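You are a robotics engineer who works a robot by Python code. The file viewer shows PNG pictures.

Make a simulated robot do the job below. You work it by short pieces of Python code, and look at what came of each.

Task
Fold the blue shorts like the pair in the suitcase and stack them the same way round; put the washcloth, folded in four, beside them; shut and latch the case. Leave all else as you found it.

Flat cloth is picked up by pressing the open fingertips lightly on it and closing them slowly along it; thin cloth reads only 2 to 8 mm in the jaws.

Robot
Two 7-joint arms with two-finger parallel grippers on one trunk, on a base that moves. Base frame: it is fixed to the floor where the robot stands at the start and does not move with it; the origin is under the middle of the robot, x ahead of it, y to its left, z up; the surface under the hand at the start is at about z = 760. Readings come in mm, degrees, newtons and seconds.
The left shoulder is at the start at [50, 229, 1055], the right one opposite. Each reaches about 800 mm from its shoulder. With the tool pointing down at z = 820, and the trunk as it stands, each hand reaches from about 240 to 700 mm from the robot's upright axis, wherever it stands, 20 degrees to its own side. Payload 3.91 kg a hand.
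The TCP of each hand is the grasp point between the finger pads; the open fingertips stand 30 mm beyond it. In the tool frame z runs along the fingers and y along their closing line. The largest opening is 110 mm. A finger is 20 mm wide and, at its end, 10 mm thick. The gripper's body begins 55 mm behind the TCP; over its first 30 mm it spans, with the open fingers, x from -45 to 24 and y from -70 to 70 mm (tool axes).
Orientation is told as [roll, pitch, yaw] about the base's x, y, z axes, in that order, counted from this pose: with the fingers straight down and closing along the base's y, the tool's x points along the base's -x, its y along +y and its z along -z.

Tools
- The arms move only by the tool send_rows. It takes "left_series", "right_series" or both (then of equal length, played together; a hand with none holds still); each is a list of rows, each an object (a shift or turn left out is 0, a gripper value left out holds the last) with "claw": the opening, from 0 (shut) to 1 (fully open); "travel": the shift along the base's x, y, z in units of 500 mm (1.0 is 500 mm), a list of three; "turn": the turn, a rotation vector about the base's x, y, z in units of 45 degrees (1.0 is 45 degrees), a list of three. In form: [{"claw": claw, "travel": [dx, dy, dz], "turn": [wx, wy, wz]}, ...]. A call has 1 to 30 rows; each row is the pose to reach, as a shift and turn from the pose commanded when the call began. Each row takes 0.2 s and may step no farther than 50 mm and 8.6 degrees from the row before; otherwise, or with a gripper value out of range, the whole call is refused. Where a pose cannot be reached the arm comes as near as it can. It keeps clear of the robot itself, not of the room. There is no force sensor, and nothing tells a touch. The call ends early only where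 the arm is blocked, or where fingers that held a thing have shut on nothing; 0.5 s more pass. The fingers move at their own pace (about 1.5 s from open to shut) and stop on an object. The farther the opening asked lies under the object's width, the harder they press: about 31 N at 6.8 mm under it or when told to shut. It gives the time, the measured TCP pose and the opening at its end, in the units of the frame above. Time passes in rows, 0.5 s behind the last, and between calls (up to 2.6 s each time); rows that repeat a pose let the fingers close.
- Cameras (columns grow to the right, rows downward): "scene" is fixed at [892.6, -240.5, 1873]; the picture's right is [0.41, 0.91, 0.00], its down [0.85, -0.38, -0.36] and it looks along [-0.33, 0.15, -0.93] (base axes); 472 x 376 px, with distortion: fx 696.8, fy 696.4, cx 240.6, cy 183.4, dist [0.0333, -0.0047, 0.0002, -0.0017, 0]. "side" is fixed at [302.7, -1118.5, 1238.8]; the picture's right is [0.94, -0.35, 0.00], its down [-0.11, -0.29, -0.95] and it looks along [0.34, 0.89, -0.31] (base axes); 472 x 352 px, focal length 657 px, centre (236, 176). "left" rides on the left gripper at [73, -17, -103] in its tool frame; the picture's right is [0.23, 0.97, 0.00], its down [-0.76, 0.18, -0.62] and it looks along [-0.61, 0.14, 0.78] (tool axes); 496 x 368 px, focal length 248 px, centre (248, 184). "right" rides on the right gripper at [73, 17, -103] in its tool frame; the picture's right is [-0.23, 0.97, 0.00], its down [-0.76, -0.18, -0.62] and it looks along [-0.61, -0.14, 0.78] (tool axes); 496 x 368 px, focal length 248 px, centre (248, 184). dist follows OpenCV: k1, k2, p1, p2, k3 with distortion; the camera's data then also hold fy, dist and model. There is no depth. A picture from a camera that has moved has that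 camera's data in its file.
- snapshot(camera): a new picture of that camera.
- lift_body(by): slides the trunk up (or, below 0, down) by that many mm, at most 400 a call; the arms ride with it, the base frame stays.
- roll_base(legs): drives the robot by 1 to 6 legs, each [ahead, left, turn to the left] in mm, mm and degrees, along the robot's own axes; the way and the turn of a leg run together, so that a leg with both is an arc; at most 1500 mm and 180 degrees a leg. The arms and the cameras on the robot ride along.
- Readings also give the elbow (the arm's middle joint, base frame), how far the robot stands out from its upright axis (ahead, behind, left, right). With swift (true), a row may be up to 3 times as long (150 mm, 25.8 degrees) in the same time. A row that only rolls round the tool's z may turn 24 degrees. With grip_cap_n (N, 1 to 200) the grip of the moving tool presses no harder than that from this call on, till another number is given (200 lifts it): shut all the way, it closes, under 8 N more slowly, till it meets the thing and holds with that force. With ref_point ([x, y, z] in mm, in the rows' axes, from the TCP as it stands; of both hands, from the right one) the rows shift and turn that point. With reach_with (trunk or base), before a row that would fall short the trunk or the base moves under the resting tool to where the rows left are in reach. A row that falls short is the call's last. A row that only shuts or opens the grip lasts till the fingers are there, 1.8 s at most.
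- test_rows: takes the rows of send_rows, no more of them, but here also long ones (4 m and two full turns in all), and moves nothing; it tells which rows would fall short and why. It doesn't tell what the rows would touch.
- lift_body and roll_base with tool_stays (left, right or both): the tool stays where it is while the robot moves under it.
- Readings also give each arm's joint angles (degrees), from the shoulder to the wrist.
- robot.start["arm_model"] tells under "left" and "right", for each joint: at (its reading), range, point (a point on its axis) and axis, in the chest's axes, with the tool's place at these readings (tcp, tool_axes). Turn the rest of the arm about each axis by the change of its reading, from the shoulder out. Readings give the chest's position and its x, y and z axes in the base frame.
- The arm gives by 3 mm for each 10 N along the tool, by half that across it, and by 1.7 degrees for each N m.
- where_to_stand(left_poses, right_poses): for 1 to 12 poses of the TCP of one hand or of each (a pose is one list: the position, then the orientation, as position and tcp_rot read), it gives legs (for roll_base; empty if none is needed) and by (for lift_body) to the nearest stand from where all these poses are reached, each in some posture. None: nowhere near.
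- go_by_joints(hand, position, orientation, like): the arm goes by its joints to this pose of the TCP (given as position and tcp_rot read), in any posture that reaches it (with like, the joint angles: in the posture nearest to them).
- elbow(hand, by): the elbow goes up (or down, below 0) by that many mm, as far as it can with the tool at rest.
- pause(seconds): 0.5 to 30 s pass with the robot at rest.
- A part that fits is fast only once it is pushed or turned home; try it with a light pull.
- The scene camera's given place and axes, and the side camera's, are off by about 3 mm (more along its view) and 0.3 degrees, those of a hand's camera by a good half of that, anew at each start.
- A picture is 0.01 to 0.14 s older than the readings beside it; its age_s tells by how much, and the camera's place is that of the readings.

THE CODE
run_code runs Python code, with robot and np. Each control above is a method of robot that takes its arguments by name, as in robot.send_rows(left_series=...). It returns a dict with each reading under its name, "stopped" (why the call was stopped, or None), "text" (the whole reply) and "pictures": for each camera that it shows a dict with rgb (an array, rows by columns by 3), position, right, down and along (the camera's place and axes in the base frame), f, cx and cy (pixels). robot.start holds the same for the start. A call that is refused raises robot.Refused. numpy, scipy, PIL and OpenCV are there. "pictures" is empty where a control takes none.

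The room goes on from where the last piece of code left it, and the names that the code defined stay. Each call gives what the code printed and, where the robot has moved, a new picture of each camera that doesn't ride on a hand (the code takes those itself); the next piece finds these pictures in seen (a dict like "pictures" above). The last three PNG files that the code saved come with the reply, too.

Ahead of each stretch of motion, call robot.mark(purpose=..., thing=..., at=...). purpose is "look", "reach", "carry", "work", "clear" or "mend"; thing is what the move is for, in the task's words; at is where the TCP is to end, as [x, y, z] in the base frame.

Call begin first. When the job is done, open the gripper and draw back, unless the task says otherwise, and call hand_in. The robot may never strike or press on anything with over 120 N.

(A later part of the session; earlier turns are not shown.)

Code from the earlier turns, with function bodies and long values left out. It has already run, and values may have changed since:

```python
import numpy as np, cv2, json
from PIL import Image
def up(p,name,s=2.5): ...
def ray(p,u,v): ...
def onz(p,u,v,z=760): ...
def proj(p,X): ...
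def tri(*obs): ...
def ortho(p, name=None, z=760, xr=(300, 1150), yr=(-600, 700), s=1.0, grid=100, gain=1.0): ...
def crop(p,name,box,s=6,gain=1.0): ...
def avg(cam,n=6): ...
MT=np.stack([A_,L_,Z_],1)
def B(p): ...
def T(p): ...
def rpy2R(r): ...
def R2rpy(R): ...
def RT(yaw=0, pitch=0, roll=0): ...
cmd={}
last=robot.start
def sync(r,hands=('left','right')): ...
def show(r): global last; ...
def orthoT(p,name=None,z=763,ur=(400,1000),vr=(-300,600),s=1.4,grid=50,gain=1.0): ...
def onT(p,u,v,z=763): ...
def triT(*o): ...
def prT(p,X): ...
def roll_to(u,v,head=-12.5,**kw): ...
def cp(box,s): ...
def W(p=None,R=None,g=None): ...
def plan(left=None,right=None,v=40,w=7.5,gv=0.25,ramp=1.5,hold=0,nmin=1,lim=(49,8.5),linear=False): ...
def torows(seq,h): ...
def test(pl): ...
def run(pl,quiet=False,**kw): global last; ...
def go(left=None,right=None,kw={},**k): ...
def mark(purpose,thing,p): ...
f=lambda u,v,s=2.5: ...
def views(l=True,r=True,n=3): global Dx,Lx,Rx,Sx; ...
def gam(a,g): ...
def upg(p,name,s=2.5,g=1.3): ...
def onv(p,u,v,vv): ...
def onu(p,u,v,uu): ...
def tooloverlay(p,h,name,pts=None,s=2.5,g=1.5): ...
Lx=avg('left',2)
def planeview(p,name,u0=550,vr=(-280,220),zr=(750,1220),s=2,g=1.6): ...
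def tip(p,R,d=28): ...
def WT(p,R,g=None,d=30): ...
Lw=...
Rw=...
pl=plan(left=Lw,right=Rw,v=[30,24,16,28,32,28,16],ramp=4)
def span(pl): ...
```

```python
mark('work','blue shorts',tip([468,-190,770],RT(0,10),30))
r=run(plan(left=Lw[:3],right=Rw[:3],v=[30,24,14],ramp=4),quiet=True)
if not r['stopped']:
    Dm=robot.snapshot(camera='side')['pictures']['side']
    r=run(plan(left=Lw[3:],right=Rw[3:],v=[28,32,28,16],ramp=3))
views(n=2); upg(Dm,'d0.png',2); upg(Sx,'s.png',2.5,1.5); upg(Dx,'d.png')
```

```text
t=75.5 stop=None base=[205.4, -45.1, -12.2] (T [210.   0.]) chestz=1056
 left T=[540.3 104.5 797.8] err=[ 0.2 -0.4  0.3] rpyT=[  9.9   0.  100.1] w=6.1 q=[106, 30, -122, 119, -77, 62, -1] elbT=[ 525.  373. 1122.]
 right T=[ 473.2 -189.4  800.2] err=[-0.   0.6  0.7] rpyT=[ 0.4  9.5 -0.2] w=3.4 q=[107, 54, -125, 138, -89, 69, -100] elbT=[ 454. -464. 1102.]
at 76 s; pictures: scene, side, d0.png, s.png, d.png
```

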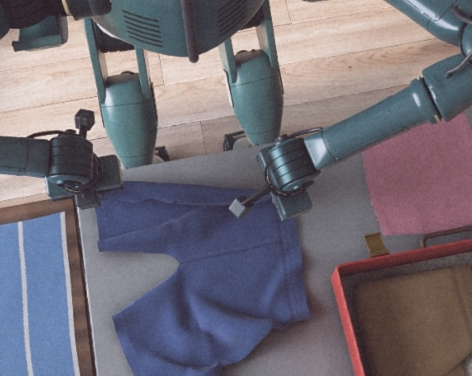

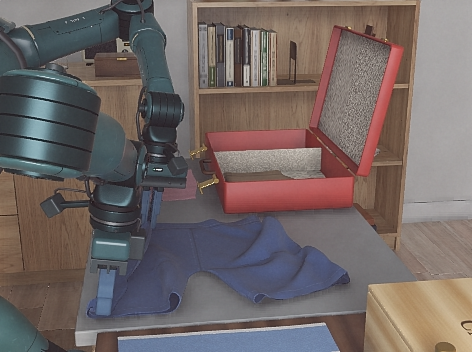

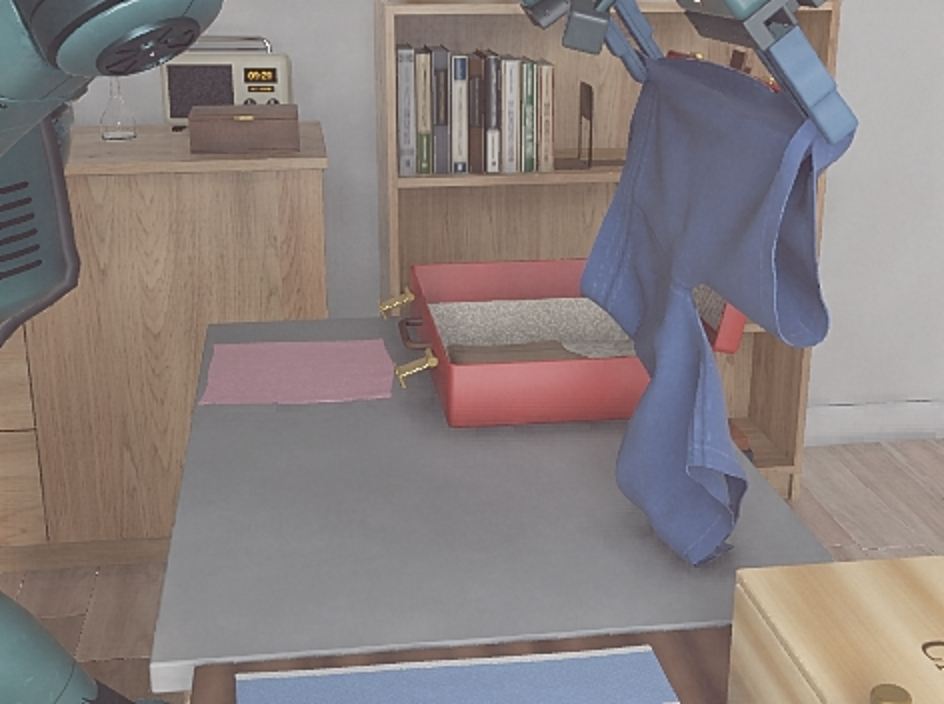

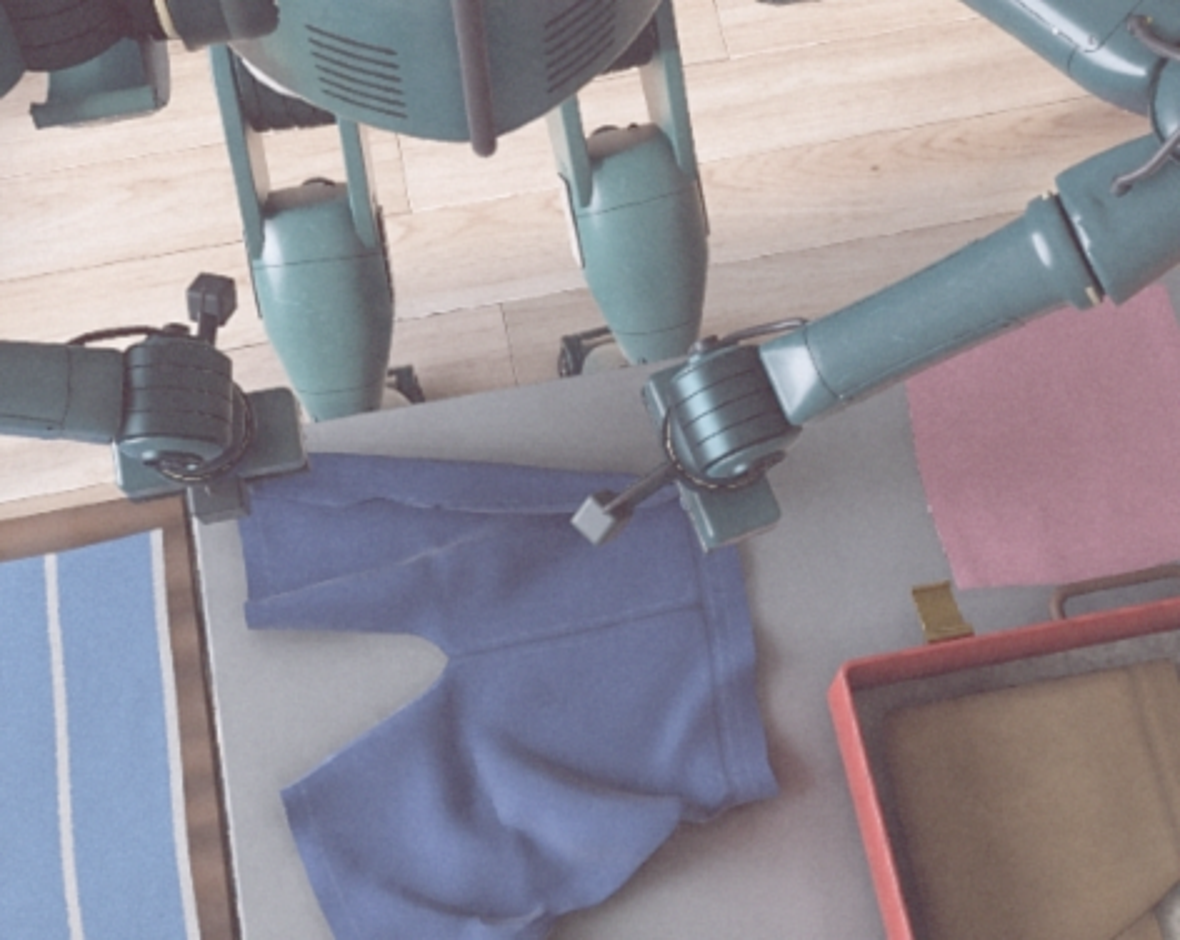

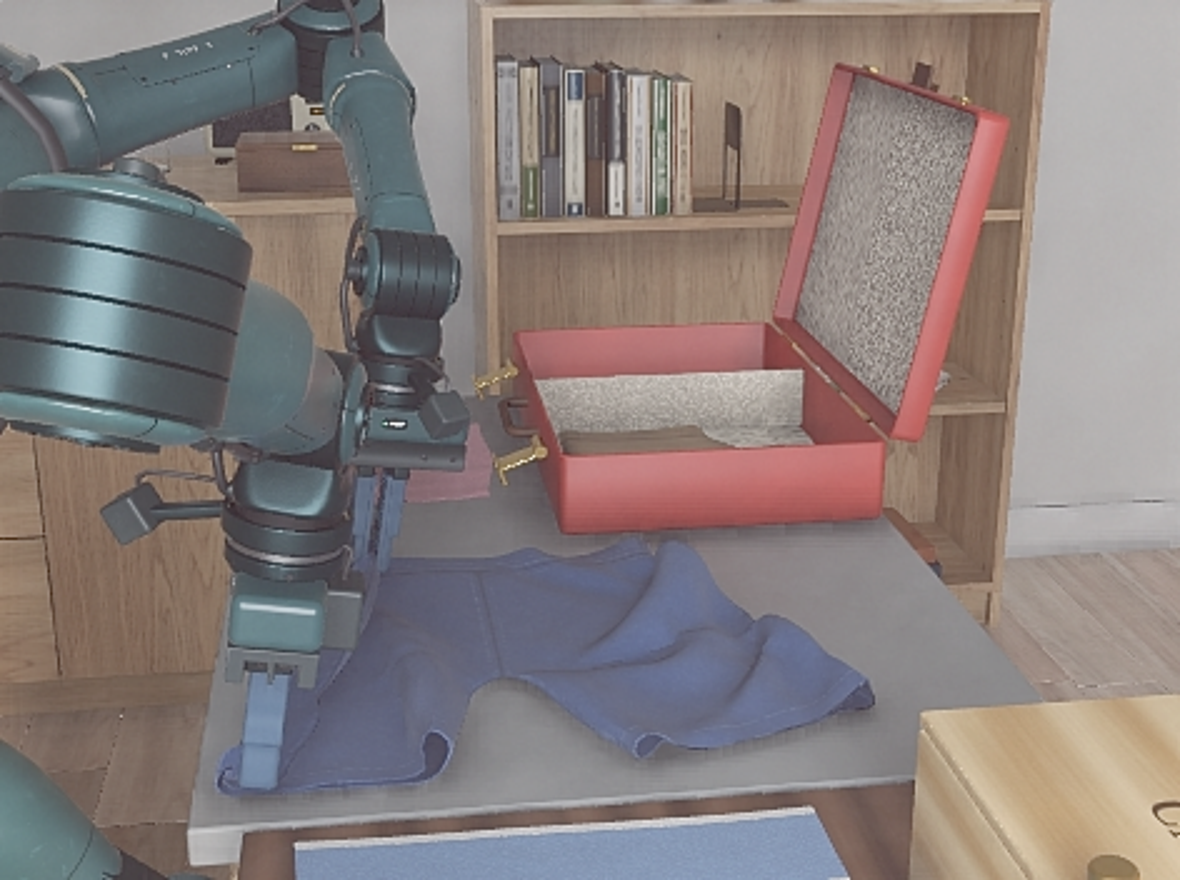

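```python
upg(Lx,'l.png',2,1.5); upg(Rx,'r.png',2,1.5); orthoT(Sx,'o1.png',z=762,ur=(400,880),vr=(-280,260),s=2,gain=1.7)
```

```text
at 76 s; pictures: l.png, r.png, o1.png
```

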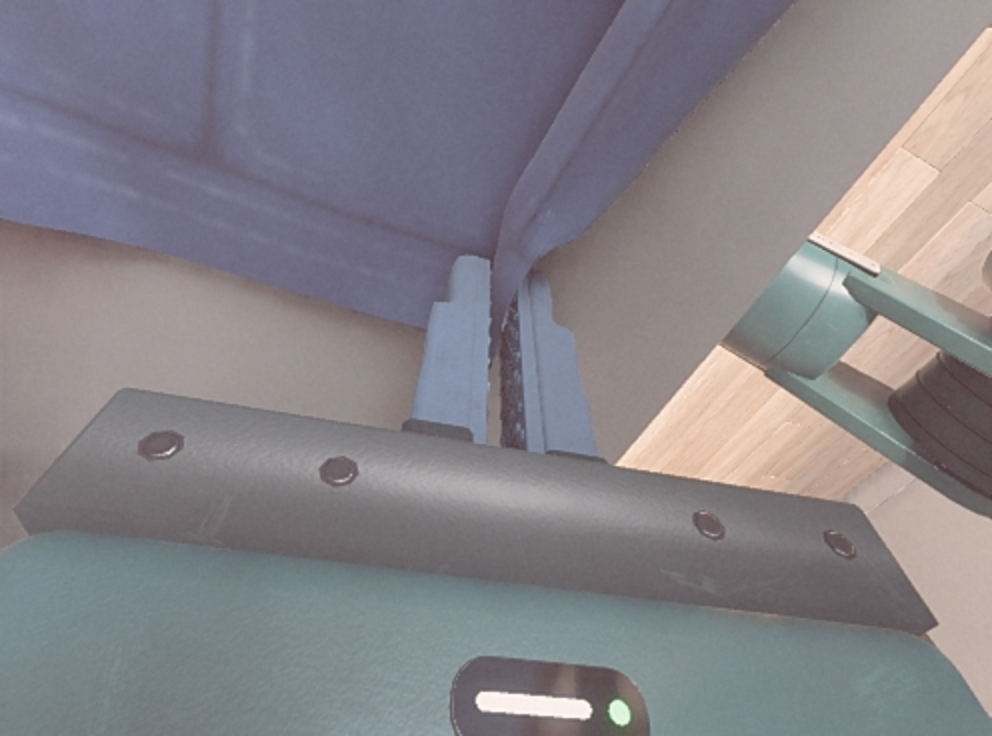

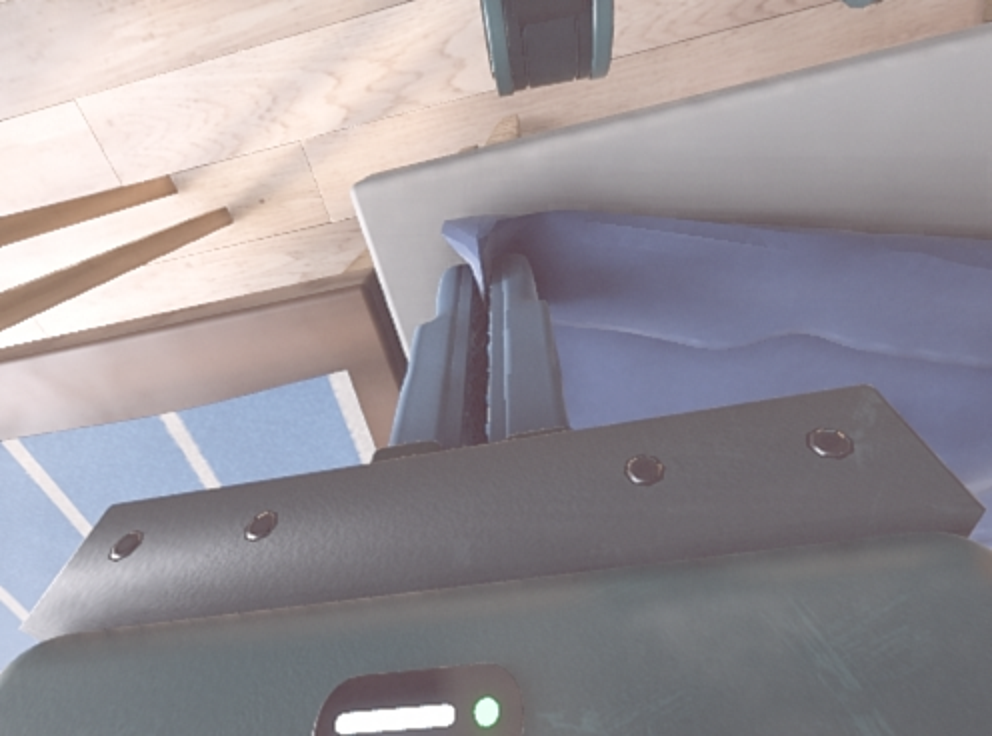

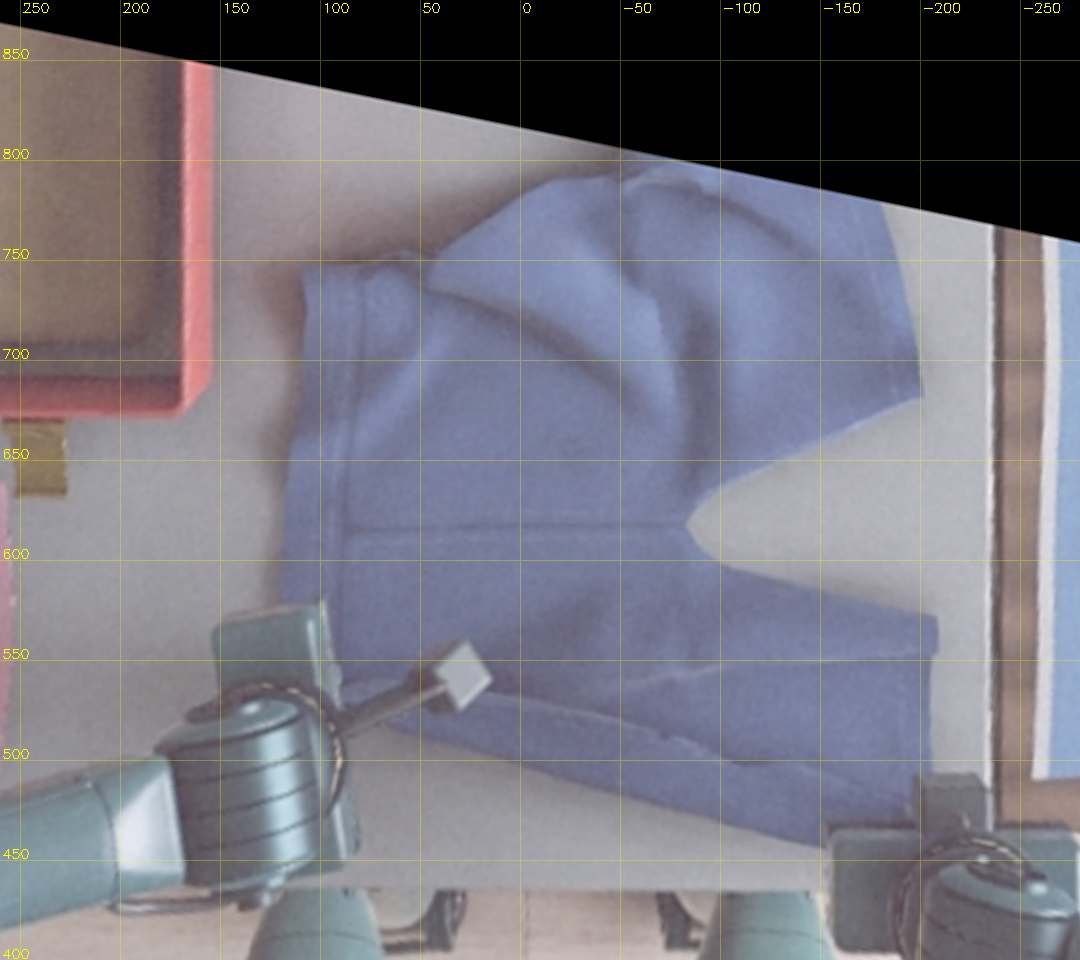

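```python
pl=plan(right=[WT([466,-190,776],RT(0,8),0.3),WT([452,-190,800],RT(0,5),0.45),WT([490,-190,870],RT(0,0),0.55)],left=[WT([532,104,776],RT(100,0,-5)),WT([525,104,784],RT(100,0,-22)),WT([520,104,786],RT(100,0,-38))],gv=0.12)
test(pl)
mark('clear','blue shorts',[490,-190,900])
r=run(pl)
views(n=2); upg(Lx,'l.png',2,1.5); upg(Sx,'s.png',2.5,1.5); upg(Dx,'d.png')
```

```text
rows 9 left hand would fall short: row 9 (row 9: joint 4 at its end (1 is at the shoulder); short by 4.0 mm and 4.0 degrees; the last pose is in reach with the trunk moved by 50.0 mm; with reach_with the robot looks for a place from which the rows are in reach)
right hand would fall short: row 6, 7 (row 6: joint 4 at its end (1 is at the shoulder); short by 12.0 mm and 1.0 degrees; another posture of the arm reaches the last pose; with reach_with the robot looks for a place from which the rows are in reach)
t=77.3 stop=None base=[205.4, -45.1, -12.1] (T [210.   0.]) chestz=1054
 left T=[513.7 101.9 811.7] err=[11.9  1.1  2.1] rpyT=[-22.3  -0.1  99.9] w=6.1 q=[114, 18, -127, 140, -116, 70, 46] elbT=[ 536.  315. 1163.]
 right T=[ 459.4 -189.9  820.2] err=[-30.6   0.1 -79.8] rpyT=[0.2 6.  0.1] w=50.2 q=[110, 56, -124, 144, -91, 71, -96] elbT=[ 442. -471. 1110.]
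at 77 s; pictures: scene, side, l.png, s.png, d.png
```

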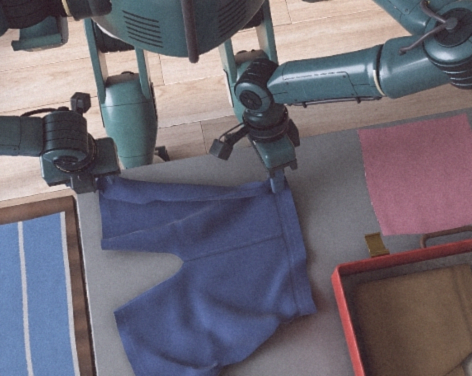

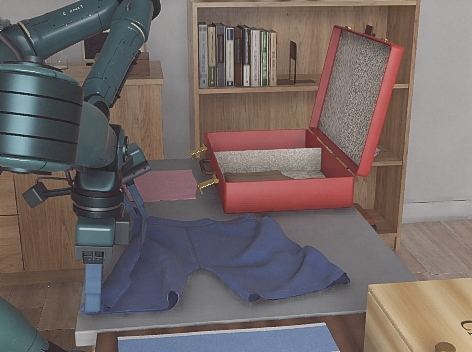

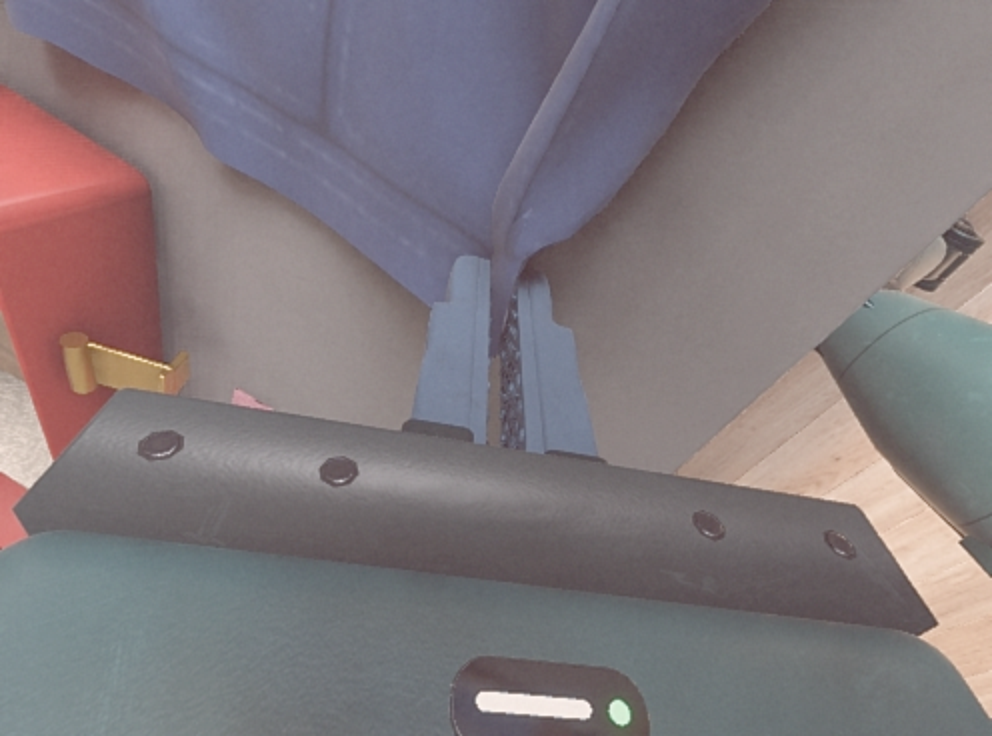

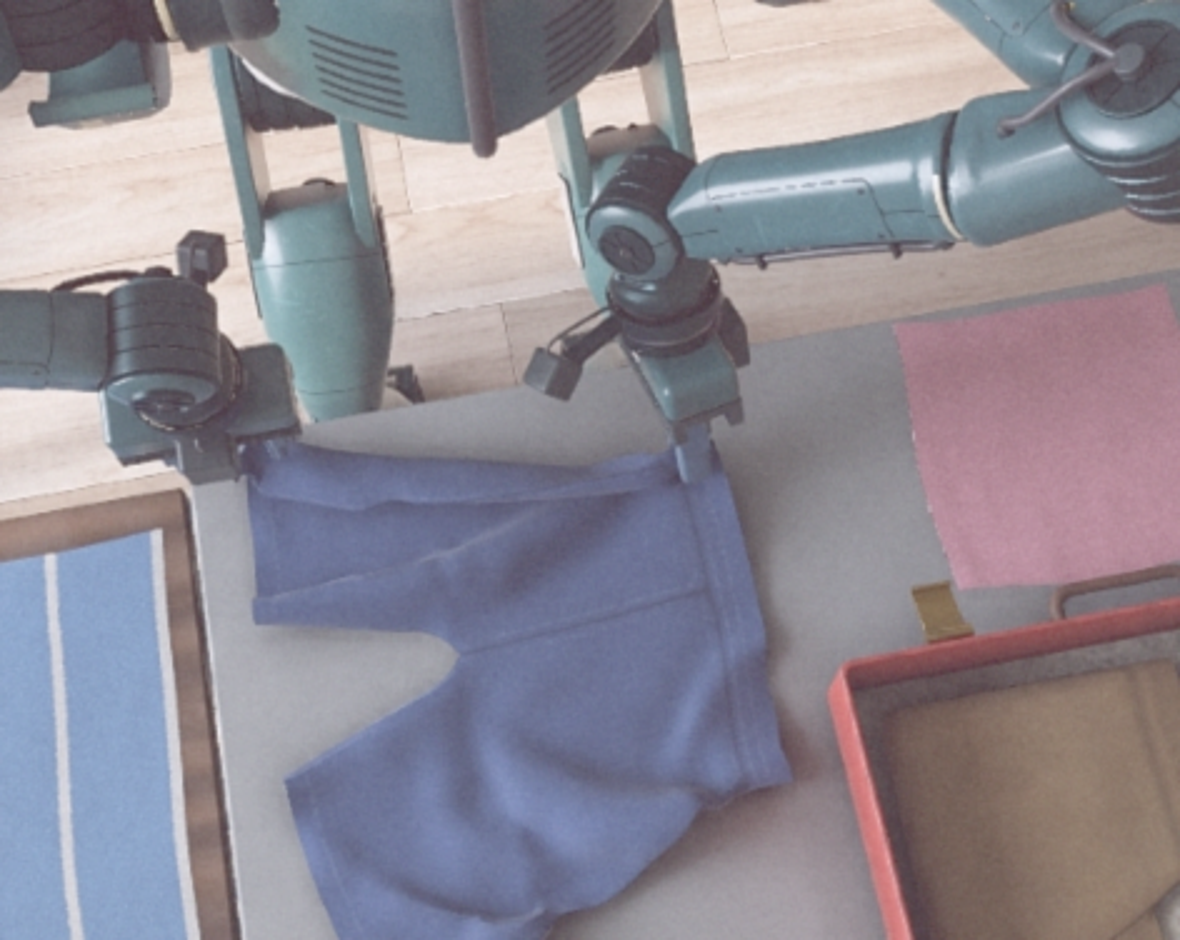

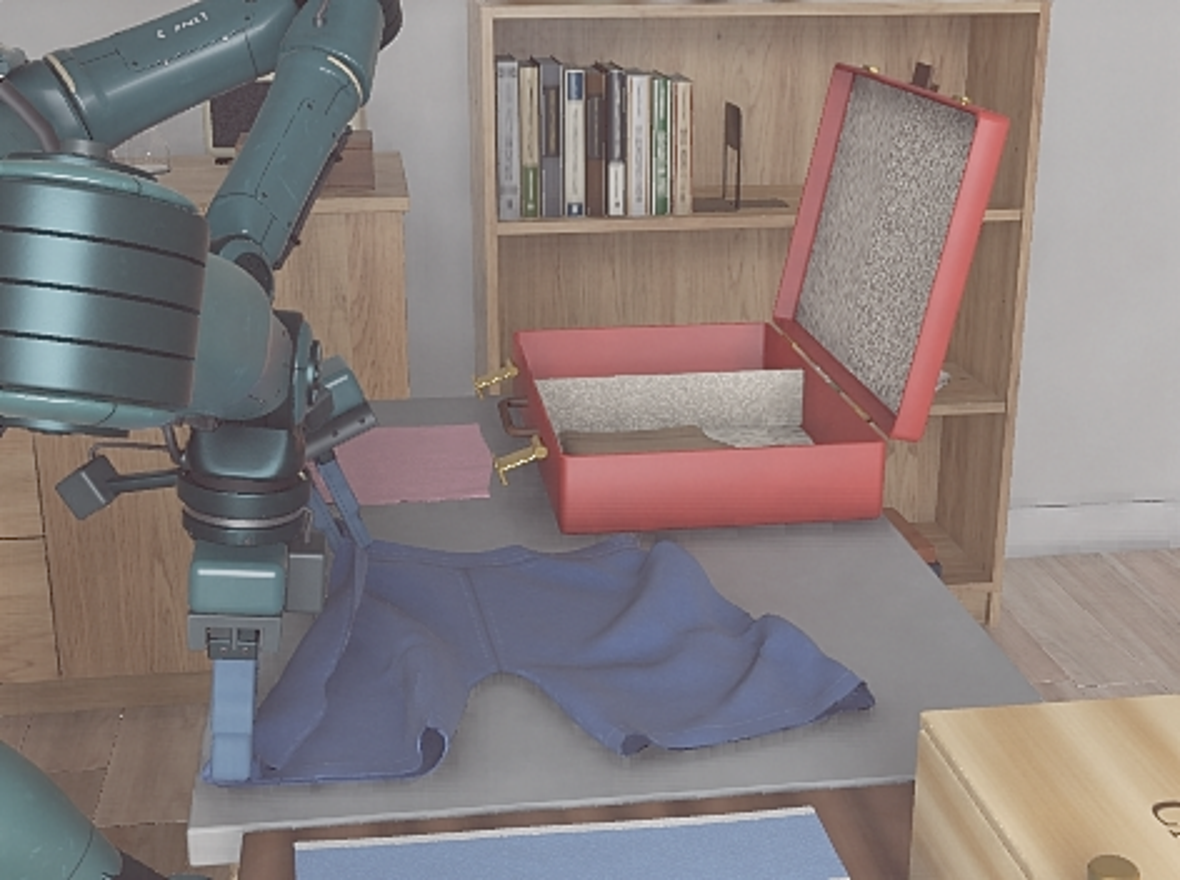

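```python
print(r['text'][-600:])
tooloverlay(Rx,'right','r.png',s=2.5); crop(Dx,'d.png',(70,200,200,330),8,1.4)
for i in range(len(pl['left'])): print(i+1,T(pl['left'][i][0]).round(1),R2rpy(MT.T@pl['left'][i][1]).round(1),T(pl['right'][i][0]).round(1),pl['right'][i][2])
```

```text
-124.1, 144.0, -90.8, 71.1, -95.6]
right_elbow: [330.0, -555.9, 1109.8]
right hand out of reach, approached as far as the arm can: row 6 (row 6: joint 4 at its end (1 is at the shoulder); short by 12.0 mm and 1.0 degrees)
left joints allow a turn about the tool's z of: [250.0, -150.0]
right joints allow a turn about the tool's z of: [260.0, -70.0]
trunk travel left (down, up): [-275.0, 228.0]
robot x, y, heading: [205.4, -45.1, -12.1]
stands out: [390.0, 300.0, 380.0, 540.0]
chest position: [203.8, -42.7, 1054.3]
chest axes: [[0.978, -0.2087, 0.0], [0.2087, 0.978, -0.0002], [0.0, 0.0002, 1.0]]
1 [539.2 104.8 798.7] [  8.2   0.  100. ] [ 473.2 -190.   799.7] 0.03680467258663441
2 [535.9 104.3 801.6] [  3.1   0.  100. ] [ 472.5 -190.   801.1] 0.13799698978375577
3 [531.6 103.8 804.6] [ -2.4   0.  100. ] [ 471. -190.  804.] 0.24839819387025341
4 [526.5 103.2 807.5] [ -8.7   0.  100. ] [ 467.7 -190.   808.5] 0.3324261385790907
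5 [519.9 102.6 810.5] [-15.6   0.  100. ] [ 459.2 -190.   817.6] 0.39330915553855633
6 [513.5 102.  811.8] [-22.5   0.  100. ] [ 454.7 -190.   831. ] 0.45296945551943224
7 [508.1 101.5 811.5] [-29.4   0.  100. ] [ 463.4 -190.   854.8] 0.49609492586572046
8 [503.4 101.  810.4] [-35.7   0.  100. ] [ 481.7 -190.   886.9] 0.5356231747708459
9 [501.8 100.8 809.6] [-38.   0. 100.] [ 490. -190.  900.] 0.55
at 77 s; pictures: r.png, d.png
```

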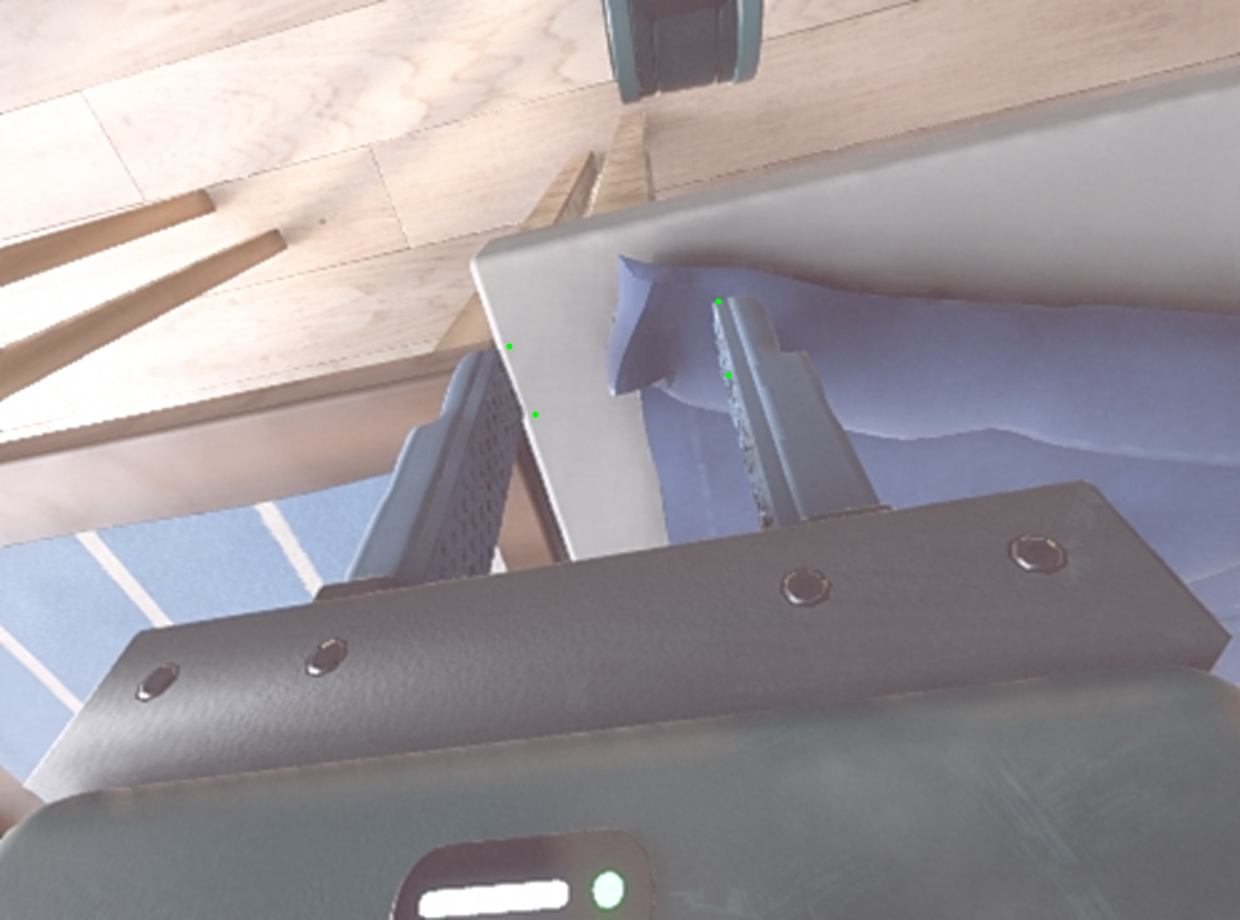

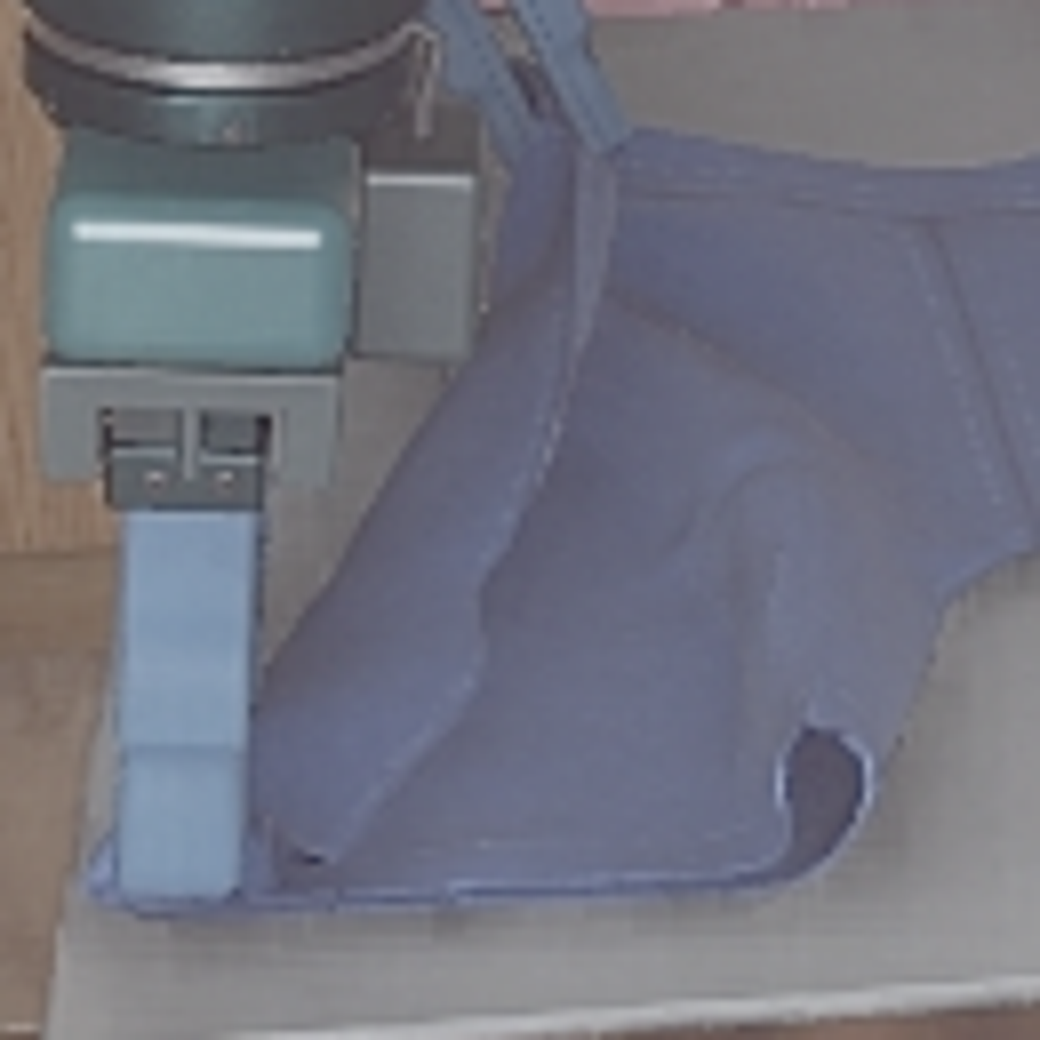

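```python
cmd['left']=list(pl['left'][5]); cmd['right']=list(pl['right'][5])
def test(pl,verbose=True):
    n=len(next(iter(pl.values()))); idx=np.unique(np.linspace(0,n-1,min(n,30)).round().astype(int))
    r=robot.test_rows(**{h+'_series':torows([x[i] for i in idx],h) for h,x in pl.items()})
    ok='every row is in reach' in r['text'] and 'short' not in r['text']
    if verbose or not ok: print('rows',n,r['text'])
    return ok
def run(pl,quiet=False,force=False,**kw):
    if not force and not test(pl,False): raise RuntimeError('not in reach; nothing moved')
    n=len(next(iter(pl.values()))); m=int(np.ceil(n/30)); bs=np.linspace(0,n,m+1).round().astype(int)
    global last
    for a,b in zip(bs[:-1],bs[1:]):
        r=robot.send_rows(**{h+'_series':torows(x[a:b],h) for h,x in pl.items()},**kw); last=r
        for h,x in pl.items(): cmd[h]=list(x[b-1])
        if r['stopped'] or 'short by' in r['text'] or 'out of reach' in r['text']:
            print('STOPPED',r['text']); sync(r,tuple(pl.keys())); show(r); raise RuntimeError('call ended early')
    if not quiet: show(r)
    return r
print('edge',triT((Sx,*f(340,510)),(Rx,*f(890,438))),triT((Sx,*f(375,502)),(Rx,*f(995,428))))
print('corner',triT((Rx,*f(618,394)),(Dx,70+270/8,200+860/8)), [onT(Rx,*f(618,394),z) for z in (770,780,790)])
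orthoT(Rx,'o1.png',z=770,ur=(410,560),vr=(-240,-40),s=5,gain=1.4,grid=20)
orthoT(Sx,'o2.png',z=768,ur=(400,680),vr=(-260,180),s=2.6,gain=1.8)
```

```text
edge (array([ 503.9, -128.9,  776.6]), [7.5, 7.5]) (array([ 503.7, -104.2,  782.4]), [8.6, 8.6])
corner (array([ 470.7, -193.9,  778.7]), [0.5, 0.5]) [array([ 474.4, -195.2,  770. ]), array([ 469.6, -193.9,  780. ]), array([ 464.8, -192.5,  790. ])]
at 77 s; pictures: o1.png, o2.png
```

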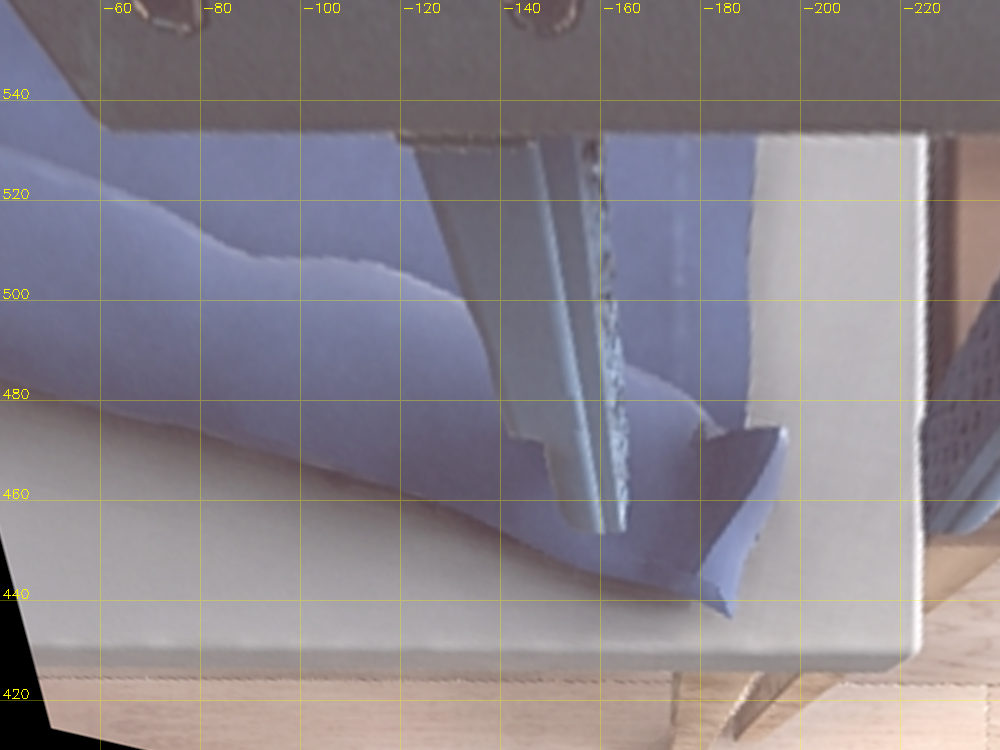

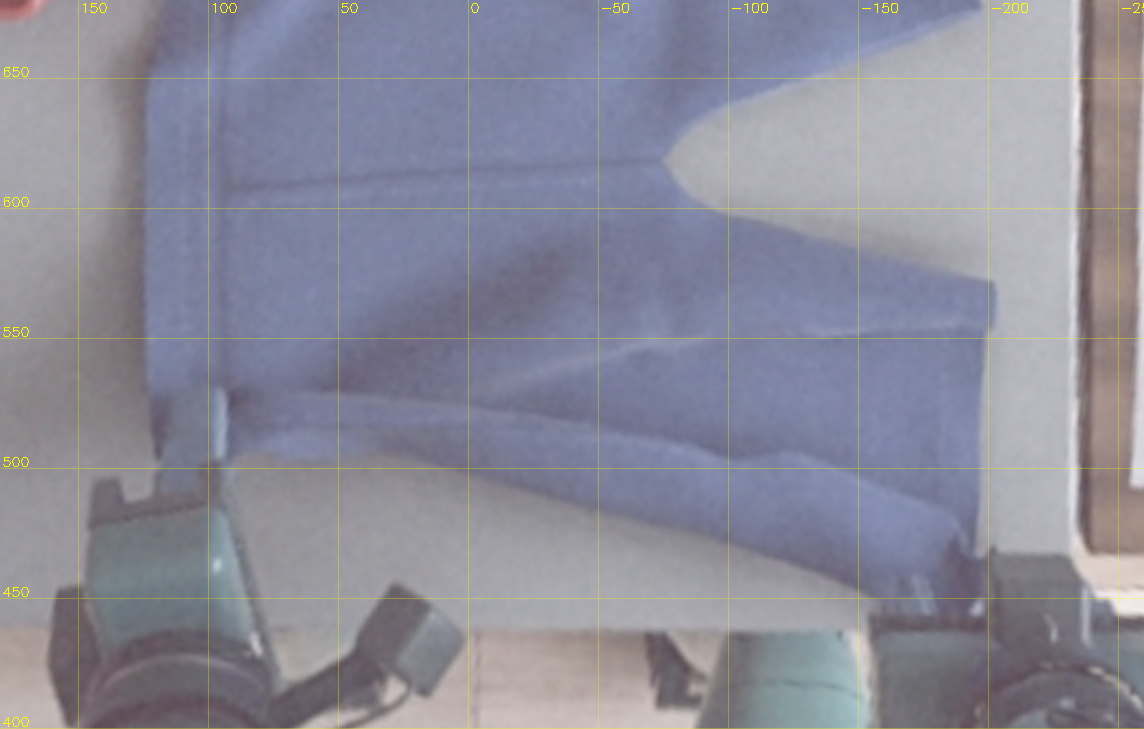

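```python
mark('mend','blue shorts',[524,-148,796])
r=robot.lift_body(by=70,tool_stays='both'); sync(r); show(r)
pl=plan(right=[WT([490,-165,802],RT(5,4),0.5),WT([524,-148,790],RT(10,2)),WT([522,-148,766],RT(10,2)),WT([470,-154,766],RT(10,3)),WT([410,-160,765],RT(10,8))],
        left=[W(),W(),W(),WT([515,104,780],RT(100,0,-22)),WT([506,104,775],RT(100,0,-22))],v=[30,25,14,16,16])
r=run(pl)
views(n=2); upg(Rx,'r.png',2,1.5); orthoT(Sx,'o2.png',z=768,ur=(380,700),vr=(-260,180),s=2.6,gain=1.8); crop(Dx,'d.png',(60,200,200,340),7,1.4)
```

```text
t=79.1 stop=None base=[205.4, -45.1, -12.2] (T [210.   0.]) chestz=1124
 left T=[514.  101.2 811.5] err=[0. 0. 0.] rpyT=[-22.2  -0.1  99.9] w=6.1 q=[102, 14, -134, 135, -130, 69, 52] elbT=[ 556.  294. 1175.]
 right T=[ 460.3 -189.8  819. ] err=[0. 0. 0.] rpyT=[-0.1  6.1 -0. ] w=50.2 q=[100, 51, -131, 139, -106, 64, -92] elbT=[ 468. -457. 1146.]
t=82.3 stop=None base=[205.4, -45.1, -12.2] (T [210.   0.]) chestz=1125
 left T=[495.1 102.6 802.8] err=[ 0.2  0.5 -0. ] rpyT=[-22.2  -0.1 100. ] w=6.1 q=[97, 15, -133, 136, -133, 75, 53] elbT=[ 559.  299. 1147.]
 right T=[ 413.4 -159.3  795.6] err=[-0.7 -0.   0.9] rpyT=[ 0.3  8.  10.1] w=55.5 q=[88, 43, -127, 142, -114, 68, -88] elbT=[ 497. -425. 1103.]
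at 83 s; pictures: scene, side, r.png, o2.png, d.png
```

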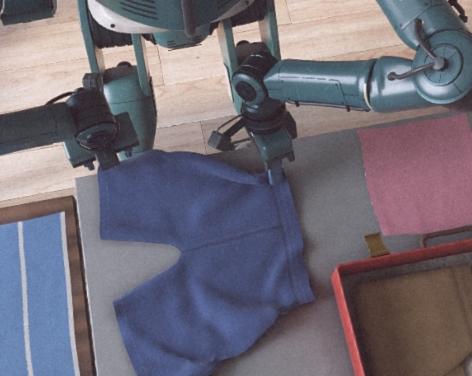

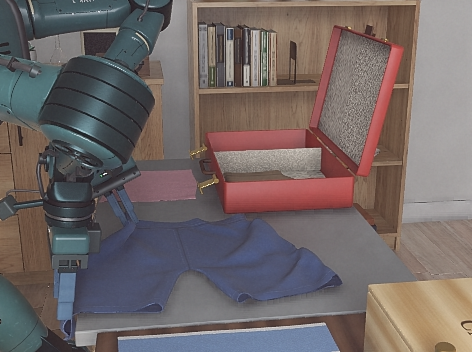

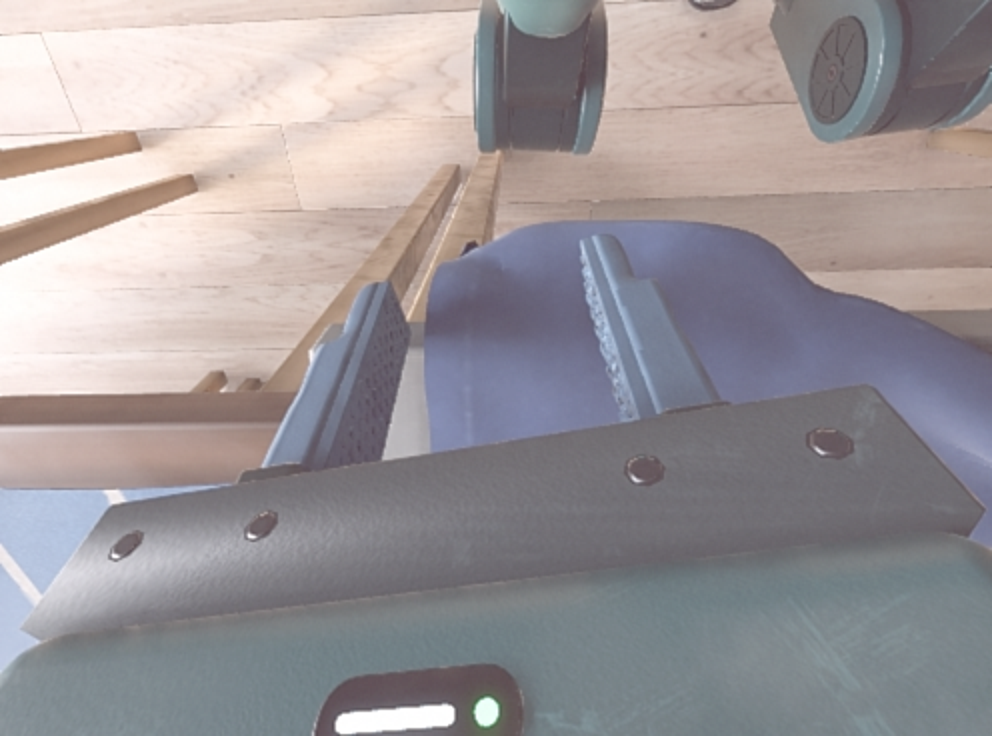

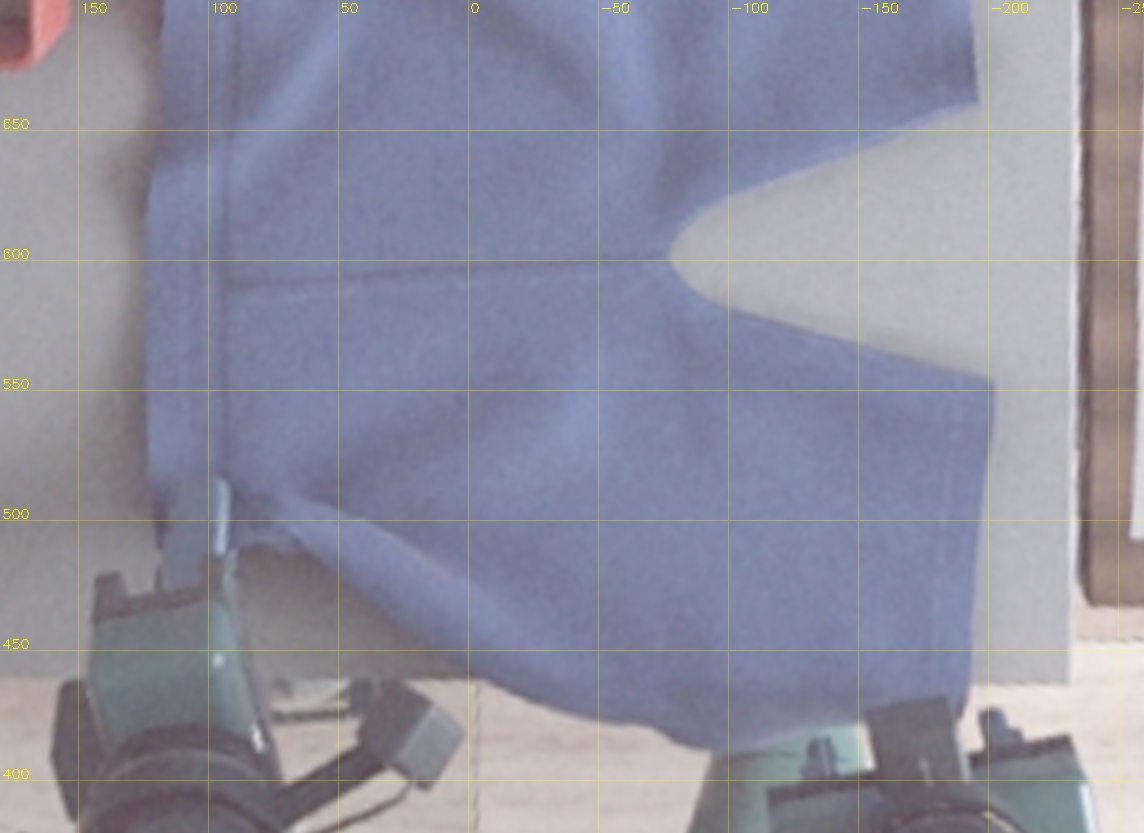

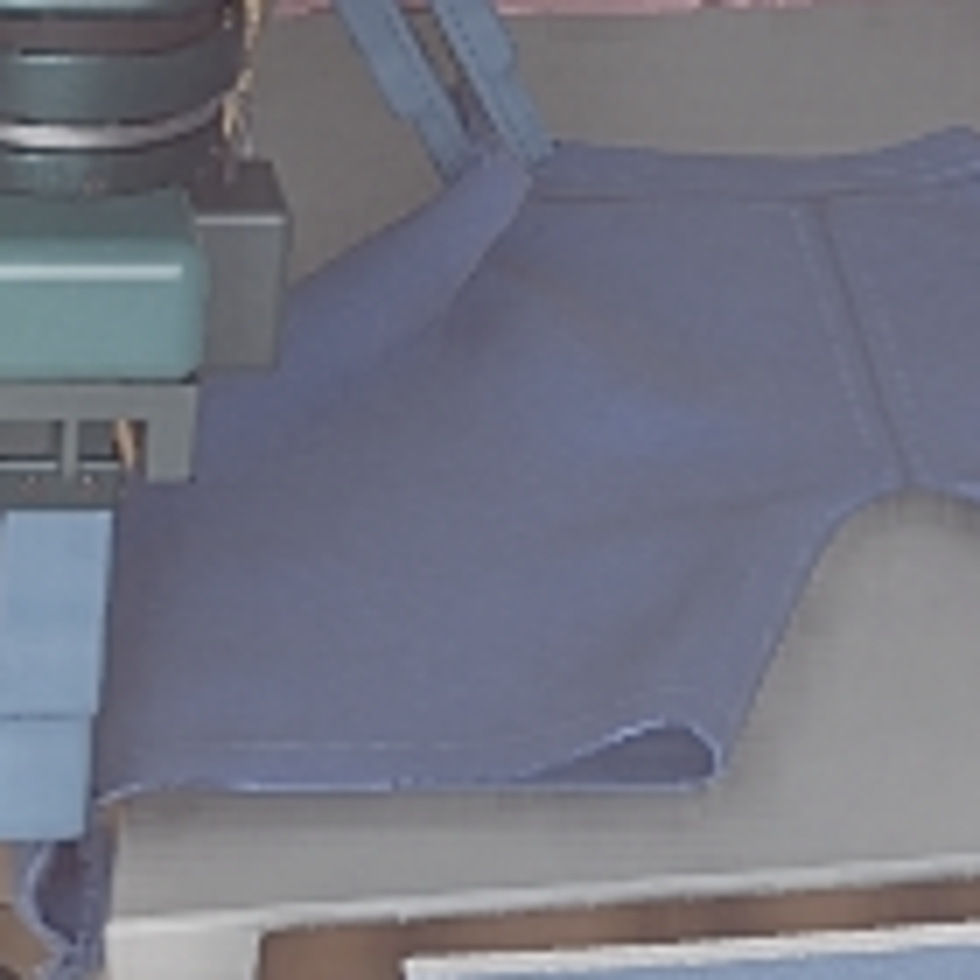

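```python
print('B2',onT(Dx,343,281,768),onT(Dx,343,281,760)); print('W2',onT(Sx,313,299,770))
mark('clear','blue shorts',[450,104,840])
pl=plan(left=[WT([504,104,775],RT(100,0,-15),0.28),WT([480,104,767],RT(100,0,-3)),WT([445,104,766],RT(100,0,0)),WT([450,104,815],RT(98,0,0),0.4)],
        right=[WT([412,-160,785],RT(8,8)),WT([440,-160,830],RT(0,6)),WT([520,-160,865],RT(-15,0)),WT([620,-160,870],RT(-35,0),0.45)],gv=0.1,v=[20,22,30,40])
r=run(pl)
views(n=2); upg(Lx,'l.png',2,1.5); orthoT(Sx,'o2.png',z=765,ur=(380,850),vr=(-260,180),s=2.2,gain=1.8); upg(Dx,'d.png')
```

```text
B2 [ 832.3 -143.7  768. ] [ 837.3 -128.7  760. ]
W2 [720.7 117.4 770. ]
rows 12 right hand would fall short: row 5 (row 5: joint 4 at its end (1 is at the shoulder); short by 12.0 mm and 2.0 degrees; another posture of the arm reaches the last pose; with reach_with the robot looks for a place from which the rows are in reach)
Traceback (most recent call last):
  File "code39", line 6, in <module>
    r=run(pl)
  File "code37", line 10, in run
    if not force and not test(pl,False): raise RuntimeError('not in reach; nothing moved')
                                         ^^^^^^^^^^^^^^^^^^^^^^^^^^^^^^^^^^^^^^^^^^^^^^^^^
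RuntimeError: not in reach; nothing moved
at 83 s; pictures: scene, side
```

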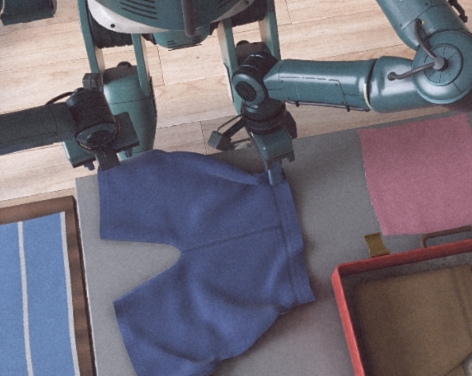

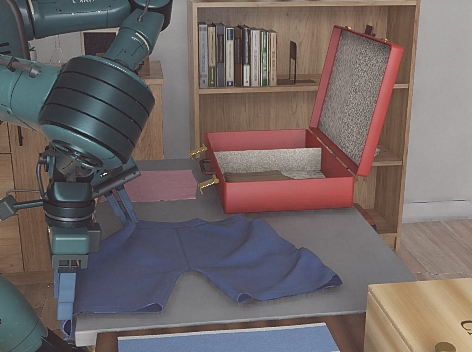

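```python
pl=plan(left=[WT([504,104,775],RT(100,0,-15),0.28),WT([480,104,767],RT(100,0,-3)),WT([445,104,766],RT(100,0,0)),WT([450,104,815],RT(98,0,0),0.4)],
        right=[WT([418,-156,782],RT(8,12)),WT([465,-155,810],RT(0,10)),WT([550,-155,850],RT(-15,3)),WT([650,-155,865],RT(-35,0),0.45)],gv=0.1,v=[20,22,30,40])
r=run(pl)
views(n=2); upg(Lx,'l.png',2,1.5); orthoT(Sx,'o2.png',z=765,ur=(380,850),vr=(-260,180),s=2.2,gain=1.8); upg(Dx,'d.png')
```

```text
t=86.2 stop=None base=[205.4, -45.1, -12.2] (T [210.   0.]) chestz=1126
 left T=[449.3 104.4 845.6] err=[-0.7  0.4  0.6] rpyT=[-0.3  0.2 97.9] w=42.9 q=[104, 25, -125, 140, -106, 62, 32] elbT=[ 538.  352. 1182.]
 right T=[ 650.1 -155.5  896. ] err=[ 0.1 -0.5  1. ] rpyT=[  0.2   0.1 -35.2] w=50.2 q=[101, 40, -112, 106, -85, 74, -80] elbT=[ 508. -408. 1168.]
at 86 s; pictures: scene, side, l.png, o2.png, d.png
```

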